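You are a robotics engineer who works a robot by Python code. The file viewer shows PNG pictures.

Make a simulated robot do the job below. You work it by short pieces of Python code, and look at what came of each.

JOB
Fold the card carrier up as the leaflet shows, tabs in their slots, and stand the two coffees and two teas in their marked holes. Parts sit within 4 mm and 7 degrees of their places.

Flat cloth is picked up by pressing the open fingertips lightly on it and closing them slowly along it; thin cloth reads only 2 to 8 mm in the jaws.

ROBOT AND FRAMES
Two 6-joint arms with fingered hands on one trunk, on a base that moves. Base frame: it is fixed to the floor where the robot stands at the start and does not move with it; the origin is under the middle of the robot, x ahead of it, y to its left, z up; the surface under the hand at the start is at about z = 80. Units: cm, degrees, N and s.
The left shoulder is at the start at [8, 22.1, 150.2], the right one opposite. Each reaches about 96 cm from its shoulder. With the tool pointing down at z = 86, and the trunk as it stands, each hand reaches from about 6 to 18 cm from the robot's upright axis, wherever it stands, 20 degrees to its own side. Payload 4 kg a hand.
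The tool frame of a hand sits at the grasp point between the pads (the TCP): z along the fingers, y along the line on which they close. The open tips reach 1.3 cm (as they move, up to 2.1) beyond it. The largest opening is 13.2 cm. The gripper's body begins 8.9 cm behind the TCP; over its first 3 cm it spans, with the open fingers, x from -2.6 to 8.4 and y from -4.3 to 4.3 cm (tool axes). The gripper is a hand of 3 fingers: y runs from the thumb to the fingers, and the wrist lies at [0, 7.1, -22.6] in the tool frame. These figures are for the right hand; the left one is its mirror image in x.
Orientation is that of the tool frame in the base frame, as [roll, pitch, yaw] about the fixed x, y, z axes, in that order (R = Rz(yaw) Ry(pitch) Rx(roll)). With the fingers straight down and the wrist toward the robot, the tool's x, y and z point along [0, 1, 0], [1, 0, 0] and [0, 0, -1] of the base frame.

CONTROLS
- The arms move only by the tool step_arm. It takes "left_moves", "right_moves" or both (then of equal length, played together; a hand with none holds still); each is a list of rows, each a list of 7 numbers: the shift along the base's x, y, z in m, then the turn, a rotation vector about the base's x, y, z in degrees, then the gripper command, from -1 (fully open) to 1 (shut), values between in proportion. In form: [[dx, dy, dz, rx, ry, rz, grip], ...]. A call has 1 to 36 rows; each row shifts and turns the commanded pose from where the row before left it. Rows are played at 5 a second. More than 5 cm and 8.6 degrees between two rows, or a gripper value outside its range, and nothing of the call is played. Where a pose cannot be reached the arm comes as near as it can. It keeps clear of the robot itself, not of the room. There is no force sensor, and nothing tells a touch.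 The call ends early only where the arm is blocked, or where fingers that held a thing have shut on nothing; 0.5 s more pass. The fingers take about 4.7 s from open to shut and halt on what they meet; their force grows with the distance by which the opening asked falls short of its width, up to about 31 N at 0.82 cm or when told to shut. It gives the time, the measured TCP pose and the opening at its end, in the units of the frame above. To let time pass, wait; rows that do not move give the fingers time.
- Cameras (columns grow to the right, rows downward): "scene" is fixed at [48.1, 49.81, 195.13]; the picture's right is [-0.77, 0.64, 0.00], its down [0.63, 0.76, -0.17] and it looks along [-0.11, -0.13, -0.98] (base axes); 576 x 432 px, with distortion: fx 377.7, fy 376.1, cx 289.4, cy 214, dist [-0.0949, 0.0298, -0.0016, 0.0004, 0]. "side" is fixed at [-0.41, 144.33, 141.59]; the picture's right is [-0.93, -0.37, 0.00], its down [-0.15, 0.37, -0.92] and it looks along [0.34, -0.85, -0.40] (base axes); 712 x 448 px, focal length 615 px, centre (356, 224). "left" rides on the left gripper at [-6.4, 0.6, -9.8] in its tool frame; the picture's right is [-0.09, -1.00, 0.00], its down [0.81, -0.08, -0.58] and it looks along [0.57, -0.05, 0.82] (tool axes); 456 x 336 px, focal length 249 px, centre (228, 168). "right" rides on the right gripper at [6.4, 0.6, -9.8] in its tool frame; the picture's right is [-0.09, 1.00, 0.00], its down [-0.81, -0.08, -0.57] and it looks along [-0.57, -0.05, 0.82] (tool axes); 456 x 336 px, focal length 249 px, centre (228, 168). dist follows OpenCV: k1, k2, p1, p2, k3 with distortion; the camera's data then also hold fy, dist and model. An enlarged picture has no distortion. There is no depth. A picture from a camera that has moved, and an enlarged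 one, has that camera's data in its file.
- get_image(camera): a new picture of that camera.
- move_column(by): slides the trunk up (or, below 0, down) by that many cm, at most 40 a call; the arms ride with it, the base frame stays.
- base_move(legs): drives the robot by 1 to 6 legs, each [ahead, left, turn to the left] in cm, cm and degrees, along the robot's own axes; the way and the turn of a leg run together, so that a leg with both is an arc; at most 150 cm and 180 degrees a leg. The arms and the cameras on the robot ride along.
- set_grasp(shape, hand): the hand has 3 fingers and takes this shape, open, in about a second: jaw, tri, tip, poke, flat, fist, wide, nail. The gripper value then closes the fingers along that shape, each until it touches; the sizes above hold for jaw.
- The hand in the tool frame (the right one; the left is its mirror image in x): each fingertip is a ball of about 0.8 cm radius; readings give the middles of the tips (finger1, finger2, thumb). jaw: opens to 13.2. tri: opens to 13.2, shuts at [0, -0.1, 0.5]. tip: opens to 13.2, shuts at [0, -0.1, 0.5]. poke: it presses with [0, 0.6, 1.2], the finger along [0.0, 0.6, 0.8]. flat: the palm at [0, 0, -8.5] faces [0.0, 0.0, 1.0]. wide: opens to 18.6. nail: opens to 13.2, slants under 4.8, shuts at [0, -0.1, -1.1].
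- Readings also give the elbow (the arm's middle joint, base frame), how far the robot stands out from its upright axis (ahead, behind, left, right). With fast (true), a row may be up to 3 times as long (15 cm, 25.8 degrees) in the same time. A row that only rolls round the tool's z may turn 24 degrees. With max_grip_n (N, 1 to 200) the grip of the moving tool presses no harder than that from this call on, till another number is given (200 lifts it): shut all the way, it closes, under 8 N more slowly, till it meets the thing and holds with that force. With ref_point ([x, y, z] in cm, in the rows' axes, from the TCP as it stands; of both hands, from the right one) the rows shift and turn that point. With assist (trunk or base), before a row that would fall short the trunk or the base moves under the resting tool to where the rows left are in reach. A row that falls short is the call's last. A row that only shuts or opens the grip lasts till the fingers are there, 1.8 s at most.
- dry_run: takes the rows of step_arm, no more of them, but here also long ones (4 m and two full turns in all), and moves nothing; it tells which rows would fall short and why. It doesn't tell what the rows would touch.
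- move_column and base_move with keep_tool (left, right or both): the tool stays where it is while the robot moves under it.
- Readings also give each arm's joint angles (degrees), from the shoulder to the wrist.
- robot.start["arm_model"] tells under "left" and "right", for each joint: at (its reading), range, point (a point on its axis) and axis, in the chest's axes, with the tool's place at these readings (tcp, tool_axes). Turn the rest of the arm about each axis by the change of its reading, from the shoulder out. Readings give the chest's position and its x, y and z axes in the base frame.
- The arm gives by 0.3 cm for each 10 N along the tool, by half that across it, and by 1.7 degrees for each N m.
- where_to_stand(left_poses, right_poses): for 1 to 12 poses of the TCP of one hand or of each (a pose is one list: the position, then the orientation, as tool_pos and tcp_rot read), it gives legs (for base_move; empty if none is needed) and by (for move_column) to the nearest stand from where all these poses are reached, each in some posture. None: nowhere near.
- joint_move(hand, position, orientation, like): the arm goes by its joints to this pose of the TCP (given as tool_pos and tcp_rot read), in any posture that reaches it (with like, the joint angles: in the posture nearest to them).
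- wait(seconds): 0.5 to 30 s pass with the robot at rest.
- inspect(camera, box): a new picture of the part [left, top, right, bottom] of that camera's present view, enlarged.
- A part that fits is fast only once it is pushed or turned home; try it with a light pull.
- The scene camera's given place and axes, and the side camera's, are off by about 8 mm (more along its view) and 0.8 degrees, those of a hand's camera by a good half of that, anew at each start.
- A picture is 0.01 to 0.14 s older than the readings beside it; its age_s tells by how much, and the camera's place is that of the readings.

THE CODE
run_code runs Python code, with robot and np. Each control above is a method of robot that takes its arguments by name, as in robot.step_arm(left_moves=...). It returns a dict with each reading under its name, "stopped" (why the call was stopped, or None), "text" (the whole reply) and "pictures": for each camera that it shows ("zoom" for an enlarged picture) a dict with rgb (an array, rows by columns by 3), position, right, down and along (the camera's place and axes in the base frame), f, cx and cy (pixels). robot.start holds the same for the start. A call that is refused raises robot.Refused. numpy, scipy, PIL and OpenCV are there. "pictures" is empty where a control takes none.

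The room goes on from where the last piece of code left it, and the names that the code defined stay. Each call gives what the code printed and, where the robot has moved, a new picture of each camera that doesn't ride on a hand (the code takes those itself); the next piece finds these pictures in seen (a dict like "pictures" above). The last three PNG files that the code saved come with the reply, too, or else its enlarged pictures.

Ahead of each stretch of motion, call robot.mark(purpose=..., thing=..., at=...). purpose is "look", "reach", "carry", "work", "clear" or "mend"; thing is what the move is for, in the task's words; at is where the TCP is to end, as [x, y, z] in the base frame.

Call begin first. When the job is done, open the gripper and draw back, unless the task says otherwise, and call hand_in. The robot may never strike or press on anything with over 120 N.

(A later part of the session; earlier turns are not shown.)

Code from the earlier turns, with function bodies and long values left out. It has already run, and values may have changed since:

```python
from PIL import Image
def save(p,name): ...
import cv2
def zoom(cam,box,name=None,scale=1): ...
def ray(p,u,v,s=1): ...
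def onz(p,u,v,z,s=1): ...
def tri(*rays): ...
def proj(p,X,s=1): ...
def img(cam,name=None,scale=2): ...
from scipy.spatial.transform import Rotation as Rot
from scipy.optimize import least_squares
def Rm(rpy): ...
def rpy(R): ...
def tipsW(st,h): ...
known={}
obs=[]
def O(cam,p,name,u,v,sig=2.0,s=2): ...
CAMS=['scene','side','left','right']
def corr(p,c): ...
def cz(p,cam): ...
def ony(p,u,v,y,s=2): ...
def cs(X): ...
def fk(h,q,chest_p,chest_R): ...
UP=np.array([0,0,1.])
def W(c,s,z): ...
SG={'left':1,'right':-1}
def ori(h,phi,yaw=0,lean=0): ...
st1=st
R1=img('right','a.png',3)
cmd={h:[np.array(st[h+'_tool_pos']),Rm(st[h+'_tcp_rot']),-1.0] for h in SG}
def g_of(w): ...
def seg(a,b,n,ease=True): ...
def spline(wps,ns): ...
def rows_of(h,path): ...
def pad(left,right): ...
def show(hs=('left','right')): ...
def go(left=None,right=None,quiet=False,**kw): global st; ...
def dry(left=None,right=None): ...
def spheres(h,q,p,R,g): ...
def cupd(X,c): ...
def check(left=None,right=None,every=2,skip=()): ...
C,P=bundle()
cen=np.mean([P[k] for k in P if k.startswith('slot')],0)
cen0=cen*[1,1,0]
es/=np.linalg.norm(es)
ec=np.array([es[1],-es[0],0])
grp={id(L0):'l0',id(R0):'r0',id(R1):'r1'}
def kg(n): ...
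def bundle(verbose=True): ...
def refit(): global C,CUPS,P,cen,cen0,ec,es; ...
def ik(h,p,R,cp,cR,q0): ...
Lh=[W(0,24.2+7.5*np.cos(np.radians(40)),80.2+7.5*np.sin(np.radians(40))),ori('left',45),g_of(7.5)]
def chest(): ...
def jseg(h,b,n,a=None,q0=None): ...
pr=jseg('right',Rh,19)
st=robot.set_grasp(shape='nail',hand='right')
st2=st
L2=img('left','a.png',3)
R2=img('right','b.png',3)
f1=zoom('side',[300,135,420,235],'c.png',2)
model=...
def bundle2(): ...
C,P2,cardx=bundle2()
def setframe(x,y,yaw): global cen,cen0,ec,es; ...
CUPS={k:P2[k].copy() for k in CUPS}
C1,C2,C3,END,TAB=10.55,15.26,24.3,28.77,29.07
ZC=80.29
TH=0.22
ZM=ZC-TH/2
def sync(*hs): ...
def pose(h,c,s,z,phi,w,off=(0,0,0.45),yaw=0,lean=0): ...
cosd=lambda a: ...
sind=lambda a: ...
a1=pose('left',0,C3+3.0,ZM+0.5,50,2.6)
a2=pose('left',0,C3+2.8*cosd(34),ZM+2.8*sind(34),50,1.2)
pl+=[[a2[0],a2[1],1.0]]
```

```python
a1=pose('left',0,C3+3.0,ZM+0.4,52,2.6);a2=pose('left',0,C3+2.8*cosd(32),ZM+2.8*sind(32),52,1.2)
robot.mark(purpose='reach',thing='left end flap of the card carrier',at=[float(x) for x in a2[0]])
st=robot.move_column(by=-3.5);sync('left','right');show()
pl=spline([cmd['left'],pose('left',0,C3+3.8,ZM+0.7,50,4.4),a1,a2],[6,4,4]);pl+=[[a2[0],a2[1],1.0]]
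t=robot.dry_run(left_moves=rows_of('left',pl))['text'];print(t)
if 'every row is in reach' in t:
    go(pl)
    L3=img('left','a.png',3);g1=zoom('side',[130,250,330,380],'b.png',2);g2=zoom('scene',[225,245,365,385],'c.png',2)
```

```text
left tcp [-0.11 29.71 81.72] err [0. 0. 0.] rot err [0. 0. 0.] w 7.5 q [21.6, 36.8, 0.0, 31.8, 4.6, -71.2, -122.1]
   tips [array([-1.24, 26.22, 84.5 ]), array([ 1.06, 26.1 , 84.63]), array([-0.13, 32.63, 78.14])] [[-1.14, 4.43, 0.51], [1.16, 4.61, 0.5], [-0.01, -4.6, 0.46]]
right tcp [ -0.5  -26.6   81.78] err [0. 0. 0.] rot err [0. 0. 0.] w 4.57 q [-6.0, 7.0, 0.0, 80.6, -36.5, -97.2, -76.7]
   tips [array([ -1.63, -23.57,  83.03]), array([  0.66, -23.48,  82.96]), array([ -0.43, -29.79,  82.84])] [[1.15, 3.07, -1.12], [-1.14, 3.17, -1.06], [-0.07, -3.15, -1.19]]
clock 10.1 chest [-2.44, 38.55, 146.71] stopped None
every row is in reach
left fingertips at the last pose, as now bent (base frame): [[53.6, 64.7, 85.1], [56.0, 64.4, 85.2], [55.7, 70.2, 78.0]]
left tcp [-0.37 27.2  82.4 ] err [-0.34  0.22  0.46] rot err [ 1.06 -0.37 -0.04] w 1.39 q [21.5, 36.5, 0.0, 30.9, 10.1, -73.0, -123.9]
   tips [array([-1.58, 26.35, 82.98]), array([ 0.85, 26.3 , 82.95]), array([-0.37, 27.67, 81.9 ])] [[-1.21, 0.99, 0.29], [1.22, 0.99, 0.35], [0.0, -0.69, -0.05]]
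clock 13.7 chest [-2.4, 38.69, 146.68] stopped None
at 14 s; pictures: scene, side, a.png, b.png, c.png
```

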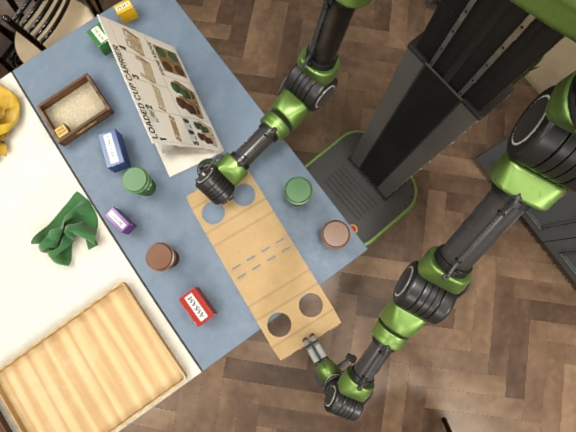

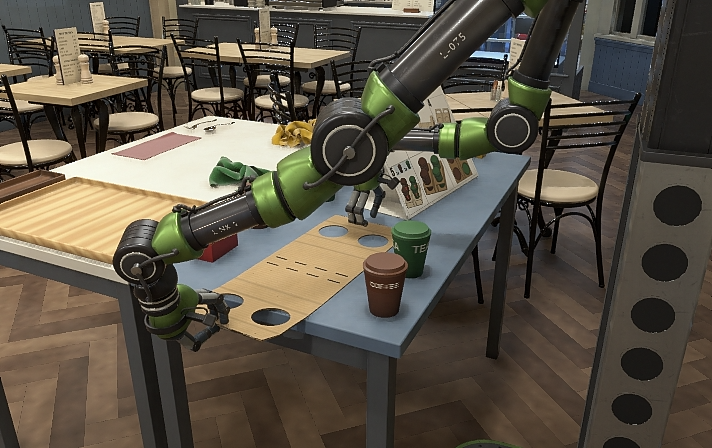

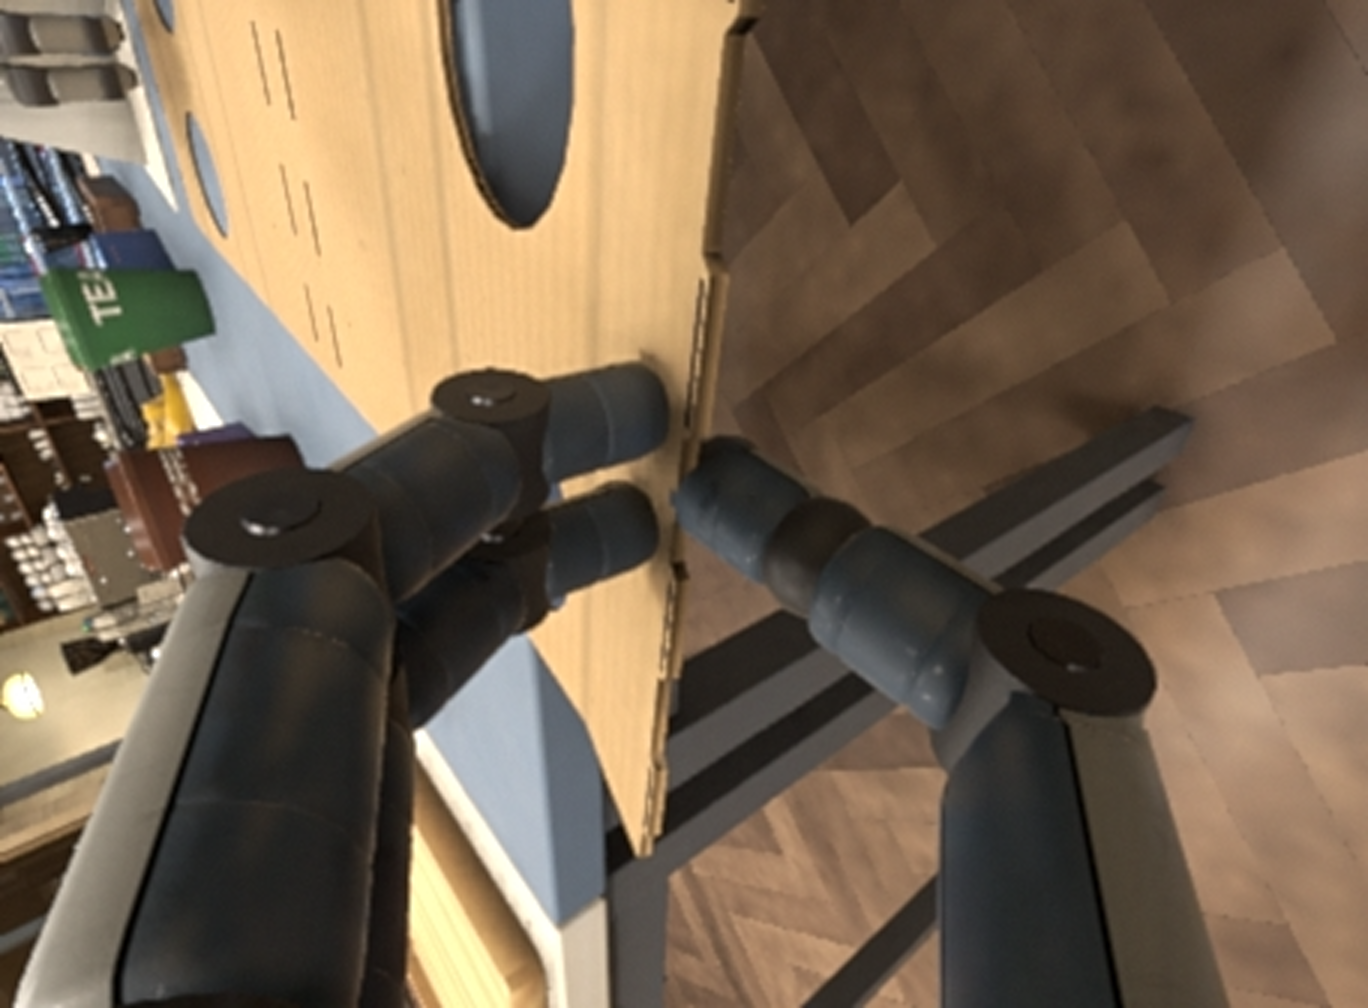

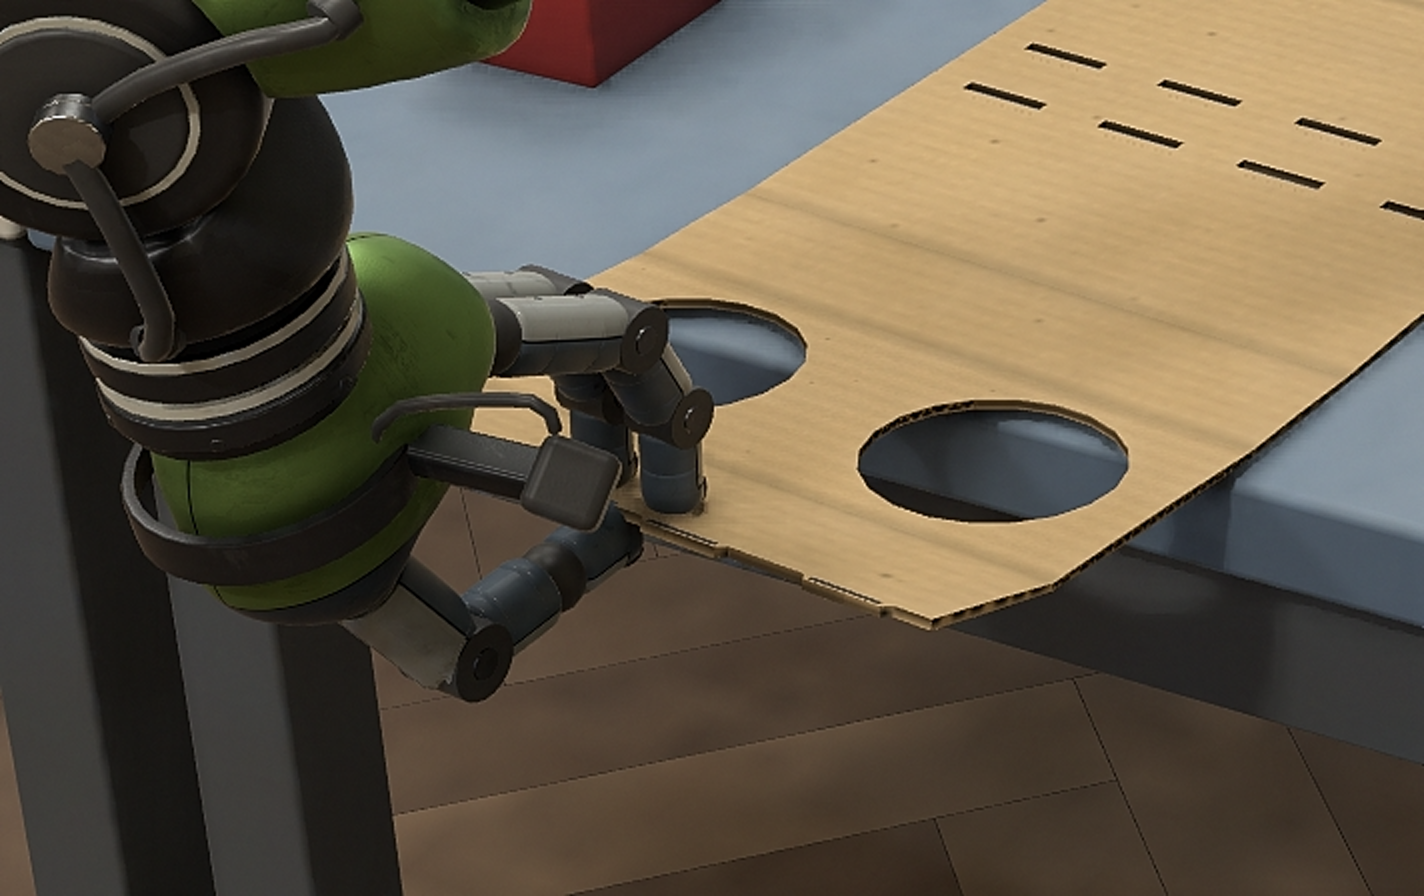

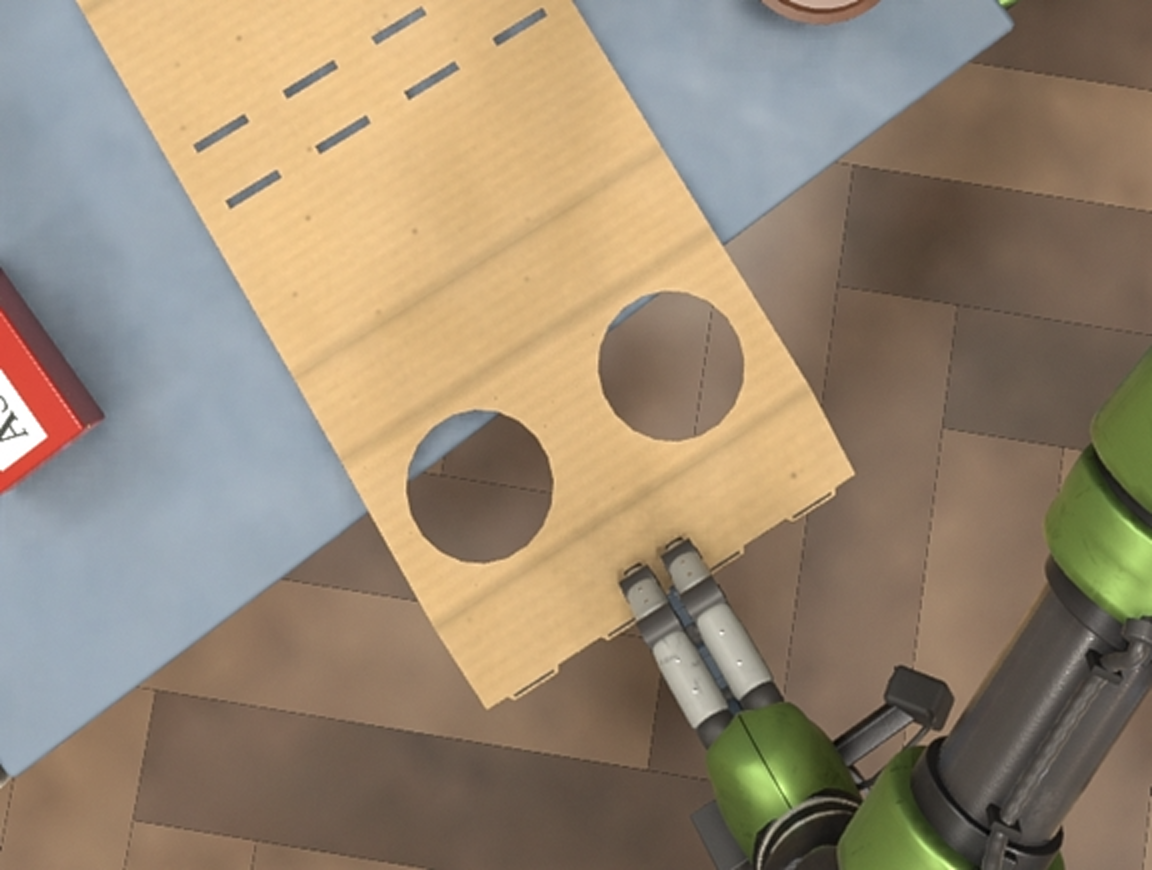

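```python
LEN=[C1,C2-C1,C3-C2,END-C3]
X=np.r_[cardx[0],cardx[1],cardx[3],np.zeros(6)]  # x,y,yaw, left angles, right angles
def cpt(X,sg,c,s,face=1):
    """card point: side sg, across c, s = flat distance from the middle, face +1 inner (top) / -1 outer"""
    a=np.radians(X[2]);e_c=np.array([np.cos(a),np.sin(a),0]);e_s=np.array([-np.sin(a),np.cos(a),0])
    ang=X[3:6] if sg>0 else X[6:9];u=0;z=0;th=0;rest=s
    for i in range(4):
        l=rest if i==3 else min(rest,LEN[i]);u+=l*cosd(th);z+=l*sind(th);rest-=l
        if rest<=1e-9:break
        th+=ang[i]
    u-=face*TH/2*sind(th);z+=face*TH/2*cosd(th)
    return np.array([X[0],X[1],ZM])+e_c*c+e_s*sg*u+UP*z
HW=10.70;HE=10.35
def outline(X,face=1):
    Ls=[]
    for sg in(1,-1):
        for k in(1,-1): Ls.append([(sg,k*HW,s) for s in(0,C1,C2,C3)]+[(sg,k*HE,END)])
        for s in(C1,C2,C3): Ls.append([(sg,-HW,s),(sg,HW,s)])
        e=[(sg,-HE,END)]
        for c in(-7.8,-2.6,2.6,7.8):
            e+=[(sg,c-1.38,END),(sg,c-1.17,TAB),(sg,c+1.17,TAB),(sg,c+1.38,END)]
            Ls.append([(sg,c+a*1.49,1.626+b*.21) for a,b in((1,1),(1,-1),(-1,-1),(-1,1),(1,1))])
        Ls.append(e+[(sg,HE,END)])
        for c in(-5.49,5.49): Ls.append([(sg,c+3.58*cosd(t),19.8+3.58*sind(t)) for t in range(0,361,15)])
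    return [np.array([cpt(X,*p,face) for p in l]) for l in Ls]
def overlay(p,cam,name,s=2,X_=None,face=1):
    q=cz(p,cam);im=cv2.resize(np.asarray(p['rgb']).astype('uint8'),None,fx=s,fy=s,interpolation=cv2.INTER_CUBIC).copy()
    for l in outline(X if X_ is None else X_,face):
        for a,b in zip(l[:-1],l[1:]):
            da,db=(a-q['position'])@q['along'],(b-q['position'])@q['along']
            if da<1 and db<1: continue
            if da<1:a=a+(b-a)*(1-da)/(db-da)
            elif db<1:b=b+(a-b)*(1-db)/(da-db)
            cv2.line(im,tuple(int(v) for v in proj(q,a,s)*8),tuple(int(v) for v in proj(q,b,s)*8),(255,0,0),1,cv2.LINE_AA,3)
    Image.fromarray(im).save(name)
def fit(pts,free,prior=None):
    """pts: (picture,cam,scale,(u,v),(sg,c,s,face))"""
    global X
    free=list(free);qs={id(p):cz(p,cam) for p,cam,*_ in pts}
    def res(x):
        Y=X.copy();Y[free]=x;r=[]
        for p,cam,s,uv,m in pts:
            o,d=ray(qs[id(p)],*uv,s);r+=list(np.cross(cpt(Y,*m)-o,d))
        return np.r_[r,(x-X[free])*0.001]
    sol=least_squares(res,X[free]);X=X.copy();X[free]=sol.x
    print('X',X,'res',np.linalg.norm(sol.fun[:3*len(pts)].reshape(-1,3),axis=1))
fit([(g2,'scene',2,(221,134),(-1,7.8,1.626,1)),(g2,'scene',2,(254,190),(1,7.8,1.626,1)),(g2,'scene',2,(520,27),(1,-7.8,1.626,1)),
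(g2,'scene',2,(480,486),(1,5.49,19.8,1)),(g2,'scene',2,(671,366),(1,-5.49,19.8,1)),(g2,'scene',2,(486,709),(1,HE,END,1)),(g2,'scene',2,(854,474),(1,-HE,END,1)),
(g1,'side',2,(933,619),(1,-HE,END,1)),(g1,'side',2,(1053,584),(1,-HW,C3,1)),(g1,'side',2,(993,461),(1,-5.49,19.8,1)),(g1,'side',2,(1005,96),(1,7.8,1.626,1)),
(L3,'left',3,(641,854),(1,HE,END,1)),(L3,'left',3,(583,722),(1,HW,C3,1)),(L3,'left',3,(709,268),(1,-3.77,TAB,1))],range(6))
overlay(L3,'left','a.png',3);overlay(g1,'side','b.png')
print([cs(cpt(X,1,0,s,0)) for s in(0,C1,C2,C3,END)])
st=robot.get_image(camera='side') if False else st
```

```text
X [50.93 40.01 -8.64 -0.22  7.26  9.07  0.    0.    0.  ] res [0.04 0.04 0.02 0.03 0.05 0.04 0.07 0.03 0.07 0.04 0.02 0.09 0.09 0.1 ]
[array([-0.04, -0.92, 80.18]), array([-0.1 ,  9.63, 80.18]), array([-0.12, 14.34, 80.16]), array([-0.17, 23.31, 81.27]), array([-0.2 , 27.61, 82.51])]
at 14 s; pictures: a.png, b.png
```

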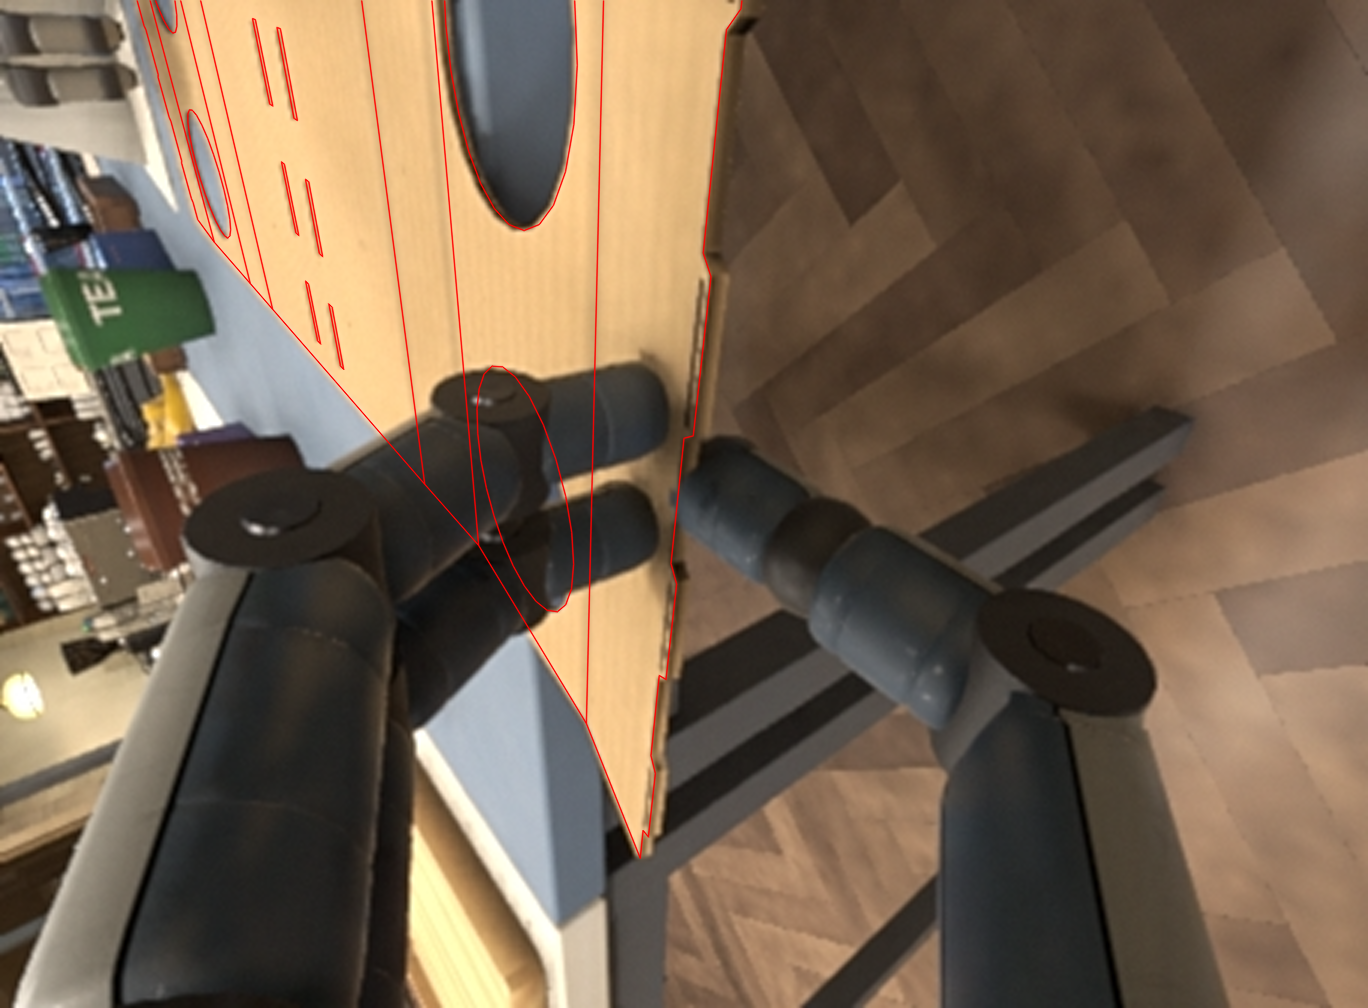

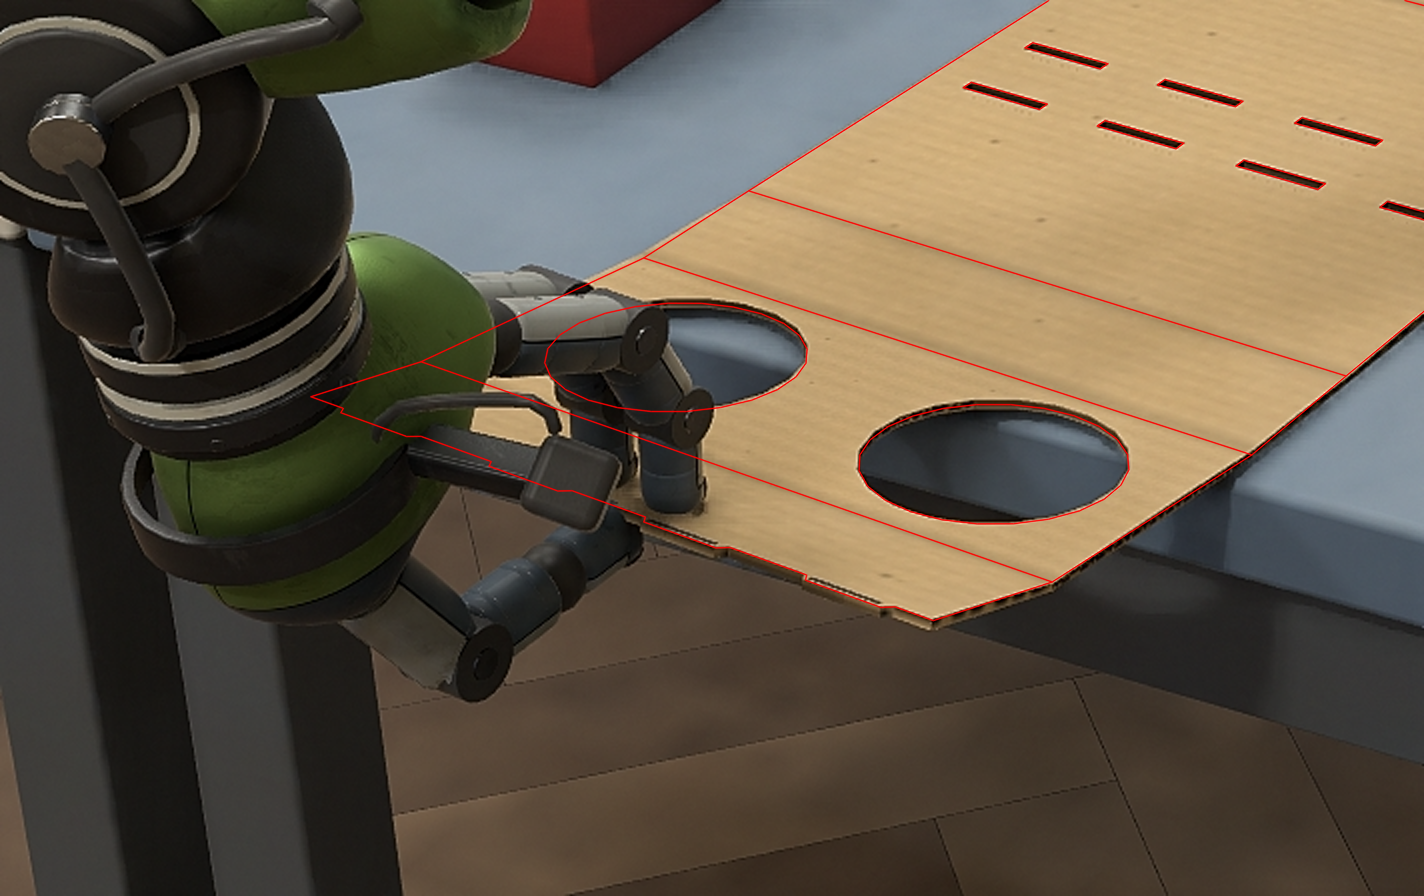

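```python
print(robot.get_image(camera='side').keys())
st=robot.wait(seconds=0.5);show()
t,R,pts,ax=fk('left',st['left_joint angles'],*chest());print(t-st['left_tool_pos'],Rot.from_matrix(R@Rm(st['left_tcp_rot']).T).as_rotvec(degrees=True))
t,R,pts,ax=fk('right',st['right_joint angles'],*chest());print(t-st['right_tool_pos'])
h1=zoom('left',[150,100,310,220],'a.png',2);h2=zoom('side',[180,280,250,355],'b.png',2)
```

```text
dict_keys(['stopped', 'text', 'taken', 'pictures'])
left tcp [-0.37 27.2  82.4 ] err [-0.34  0.22  0.46] rot err [ 0.86 -0.34 -0.04] w 1.39 q [21.5, 36.5, 0.0, 30.8, 10.1, -73.0, -123.9]
   tips [array([-1.58, 26.35, 82.98]), array([ 0.85, 26.3 , 82.95]), array([-0.37, 27.67, 81.89])] [[-1.21, 0.99, 0.29], [1.22, 0.99, 0.35], [0.0, -0.69, -0.05]]
right tcp [ -0.51 -26.64  81.8 ] err [-0.02 -0.04  0.02] rot err [ 0.  -0.   0.1] w 4.57 q [-6.0, 7.1, 0.0, 80.5, -36.5, -97.2, -76.7]
   tips [array([ -1.64, -23.62,  83.05]), array([  0.65, -23.52,  82.98]), array([ -0.44, -29.84,  82.86])] [[1.15, 3.07, -1.12], [-1.14, 3.17, -1.06], [-0.07, -3.15, -1.19]]
clock 14.3 chest [-2.4, 38.69, 146.68] stopped None
[-0.19  0.06  0.1 ] [ 0.04 -0.11 -0.04]
[-0.21  0.07  0.16]
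at 14 s; pictures: scene, side, a.png, b.png
```

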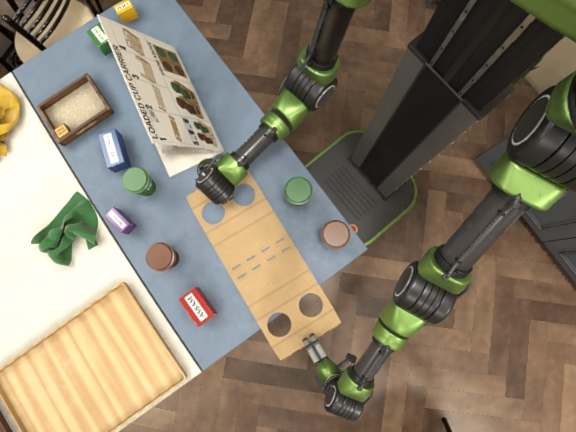

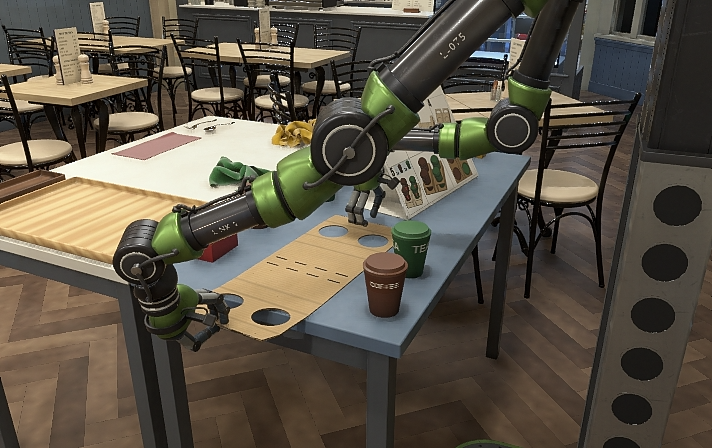

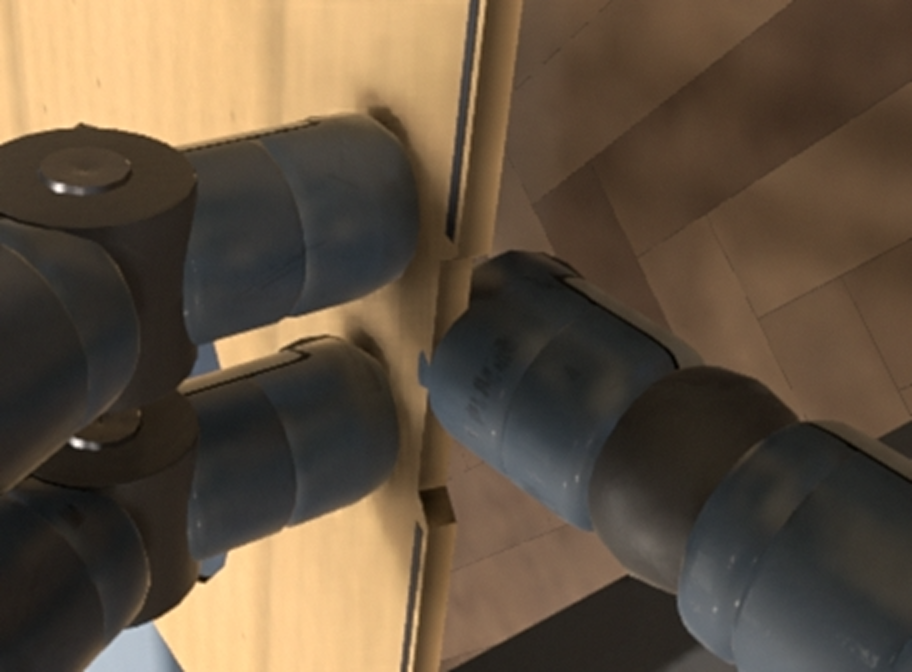

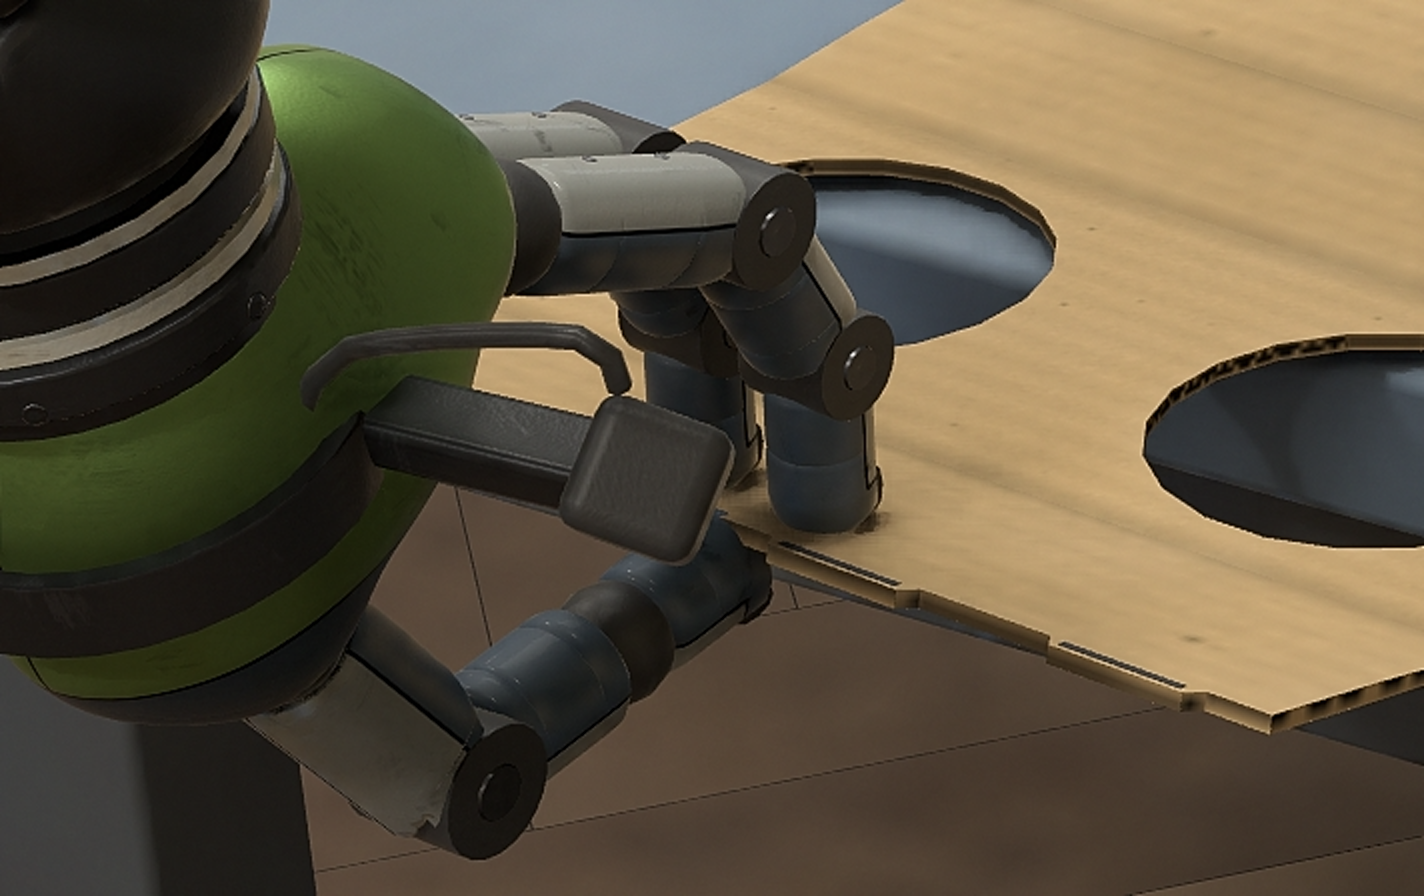

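```python
def intool(p,h,stt,u,v,s,x):
    o,d=ray(cz(p,h),u,v,s);R=Rm(stt[h+'_tcp_rot']);o=R.T@(o-stt[h+'_tool_pos']);d=R.T@d;x=-SG[h]*x
    return (o+d*(x-o[0])/d[0])[1:]
print('shut  PIP',intool(L3,'left',st,285,515,3,2.35),'DIP',intool(L3,'left',st,490,397,3,2.2),'tMCP',intool(L3,'left',st,1068,648,3,1.15),'tIP',intool(L3,'left',st,817,555,3,0))
print('7.5   PIP',intool(L2,'left',st2,68,545,3,2.3),'DIP',intool(L2,'left',st2,262,390,3,2.15),'tMCP',intool(L2,'left',st2,1243,710,3,1.15),'tIP',intool(L2,'left',st2,1018,572,3,0))
print('open  PIP',intool(R1,'right',st1,1335,500,3,2.4),'DIP',intool(R1,'right',st1,1248,358,3,2.25),'tMCP',intool(R1,'right',st1,135,672,3,1.15),'tIP',intool(R1,'right',st1,236,555,3,0))
print('nail  PIP',intool(R2,'right',st2,1400,515,3,2.3),'DIP',intool(R2,'right',st2,1100,385,3,2.15),'tMCP',intool(R2,'right',st2,20,722,3,1.1),'tIP',intool(R2,'right',st2,358,602,3,-.05))
```

```text
shut  PIP [ 3.69 -4.69] DIP [ 2.46 -1.83] tMCP [-4.26 -4.43] tIP [-2.12 -1.68]
7.5   PIP [ 5.54 -5.11] DIP [ 5.41 -1.83] tMCP [-5.86 -5.03] tIP [-5.13 -1.56]
open  PIP [ 5.65 -4.87] DIP [ 6.82 -1.79] tMCP [-6.01 -4.69] tIP [-7.19 -1.16]
nail  PIP [ 6.01 -5.33] DIP [ 4.92 -2.44] tMCP [-6.5  -5.56] tIP [-4.53 -2.8 ]
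at 14 s; pictures: none, as the robot has not moved
```

```python
robot.mark(purpose='mend',thing='left end flap of the card carrier',at=[float(x) for x in cmd['left'][0]])
b=[cmd['left'][0]+es*0.1-UP*0.6,cmd['left'][1],g_of(3.6)]
go([[w[0],w[1],b[2]] for w in seg(cmd['left'],b,7)])
L4=img('left');overlay(L4,'left','a.png',3);g1=zoom('side',[130,250,330,380]);overlay(g1,'side','b.png')
```

```text
left tcp [-0.25 27.43 81.63] err [-0.2   0.33  0.29] rot err [ 1.15 -0.38 -0.04] w 3.63 q [21.5, 37.9, 0.0, 27.2, 10.0, -70.6, -124.3]
   tips [array([-1.41, 25.44, 83.31]), array([ 0.93, 25.39, 83.36]), array([-0.21, 28.89, 79.34])] [[-1.15, 2.56, 0.48], [1.19, 2.63, 0.49], [0.03, -2.7, 0.31]]
clock 16.7 chest [-2.38, 38.7, 146.68] stopped None
at 17 s; pictures: scene, side, a.png, b.png
```

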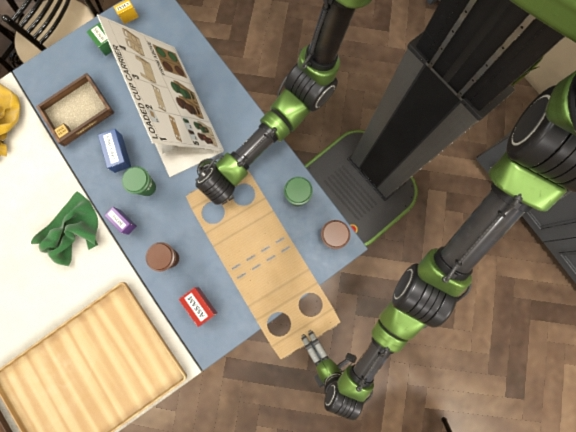

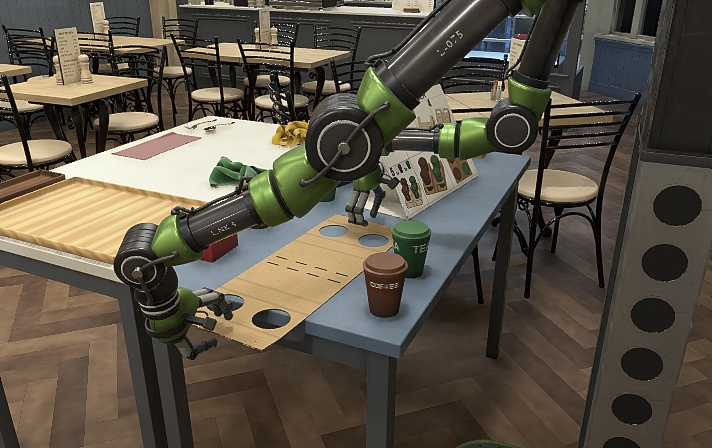

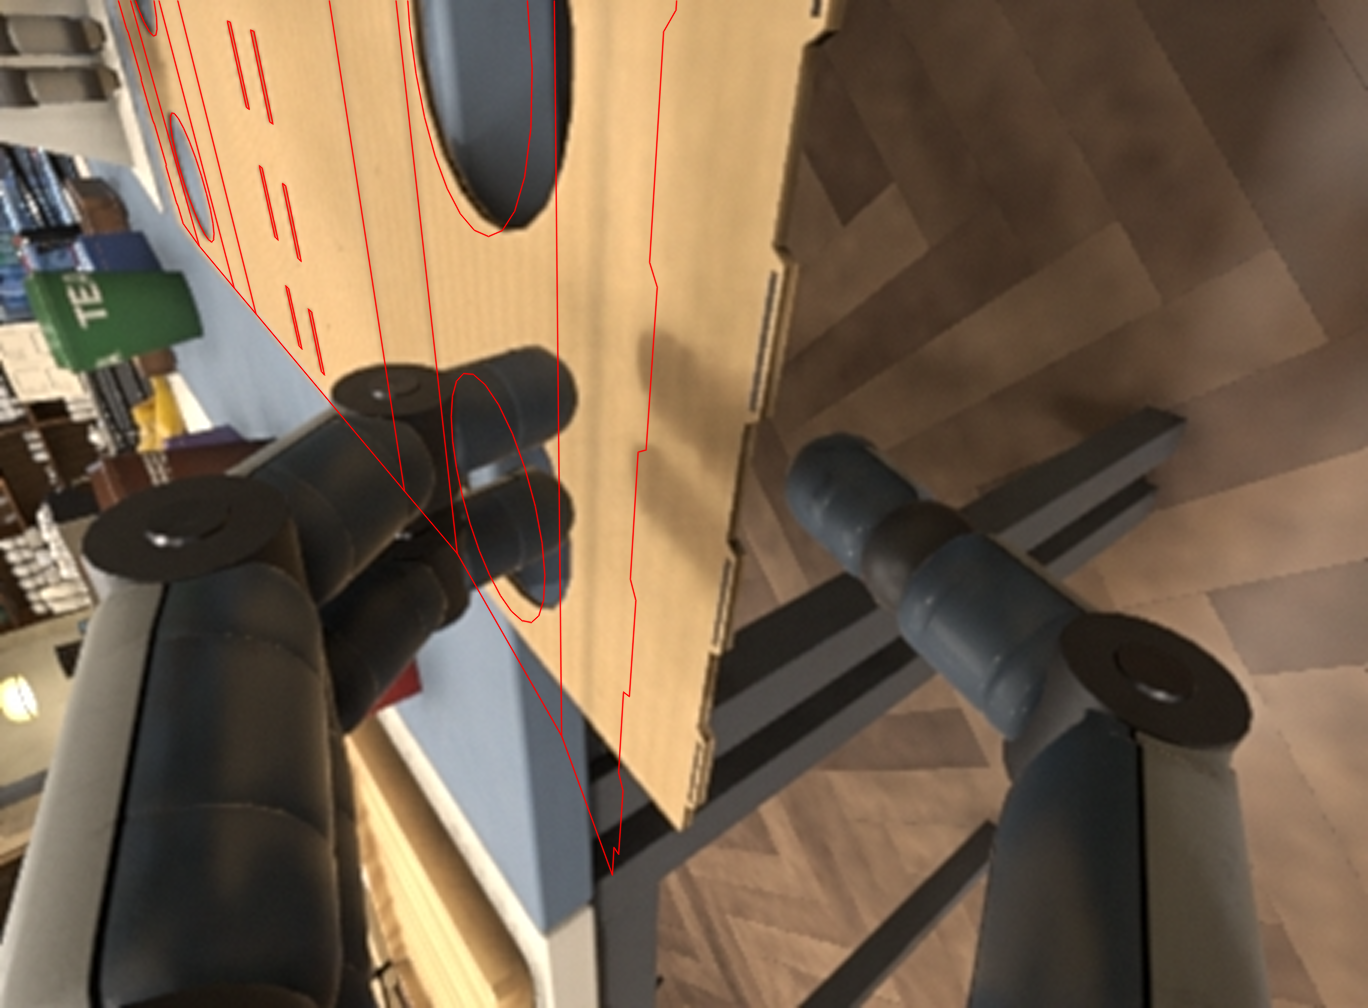

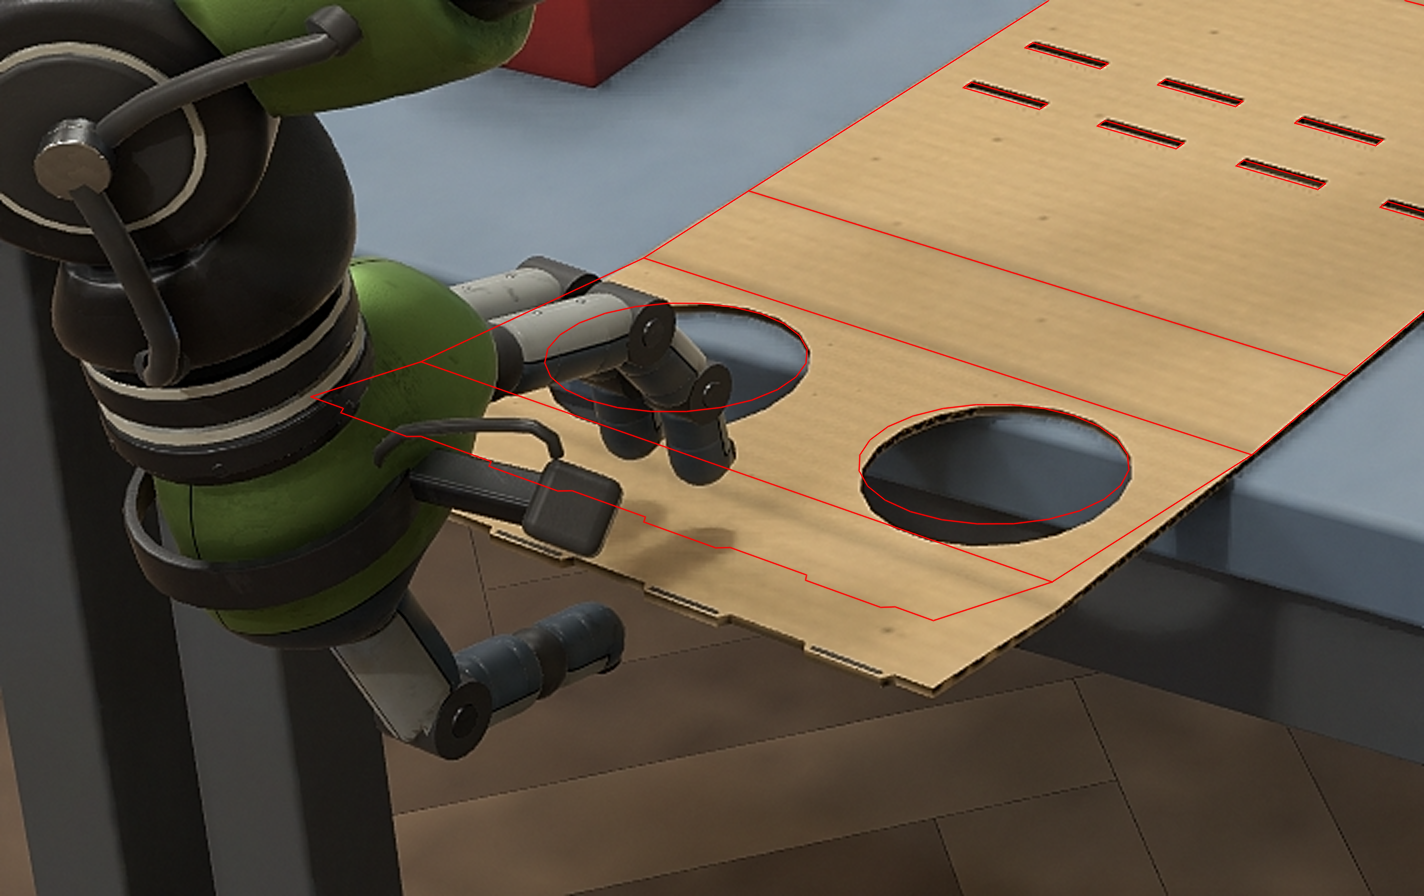

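```python
fit([(g1,'side',2,(933,688),(1,-HE,END,1)),(g1,'side',2,(996,475),(1,-5.49,19.8,1)),(L4,'left',3,(682,831),(1,HE,END,1))],[4,5])
sync('left')
a1=pose('left',-0.1,26.4,78.85,52.5,3.6,off=(0,-2.7,0.3))
a2=pose('left',-0.1,26.7,80.35,52.5,1.0,off=(0,-0.75,0.0))
a1[2]=cmd['left'][2]
robot.mark(purpose='reach',thing='left end flap of the card carrier',at=[float(x) for x in a2[0]])
mid=[(cmd['left'][0]*0.6+a1[0]*0.4)*[1,1,0]+UP*a1[0][2],a1[1],a1[2]]
pl=spline([cmd['left'],mid,a1],[3,3])+seg(a1,a2,7,ease=False)+[[a2[0],a2[1],1.0]]
t=robot.dry_run(left_moves=rows_of('left',pl))['text'];print(t)
if 'every row is in reach' in t:
    go(pl)
    L3=img('left','a.png',3);g1=zoom('side',[130,250,330,380],'b.png',2);g2=zoom('scene',[225,245,365,385],'c.png',2)
```

```text
X [50.93 40.01 -8.64 -0.22  2.3  -0.8   0.    0.    0.  ] res [0.1  0.06 0.16]
every row is in reach
left fingertips at the last pose, as now bent (base frame): [[53.5, 65.2, 82.7], [55.9, 64.8, 82.8], [55.2, 68.2, 78.6]]
left tcp [-0.17 26.25 81.12] err [-0.07  0.01  0.17] rot err [-0.36  0.26  0.06] w 1.21 q [21.0, 44.3, 0.0, 12.4, 12.4, -63.9, -126.1]
   tips [array([-1.38, 25.47, 81.68]), array([ 1.04, 25.46, 81.64]), array([-0.13, 26.78, 80.52])] [[-1.21, 0.91, 0.28], [1.21, 0.89, 0.31], [0.04, -0.8, -0.06]]
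clock 20.5 chest [-2.39, 38.69, 146.63] stopped None
at 20 s; pictures: scene, side, a.png, b.png, c.png
```

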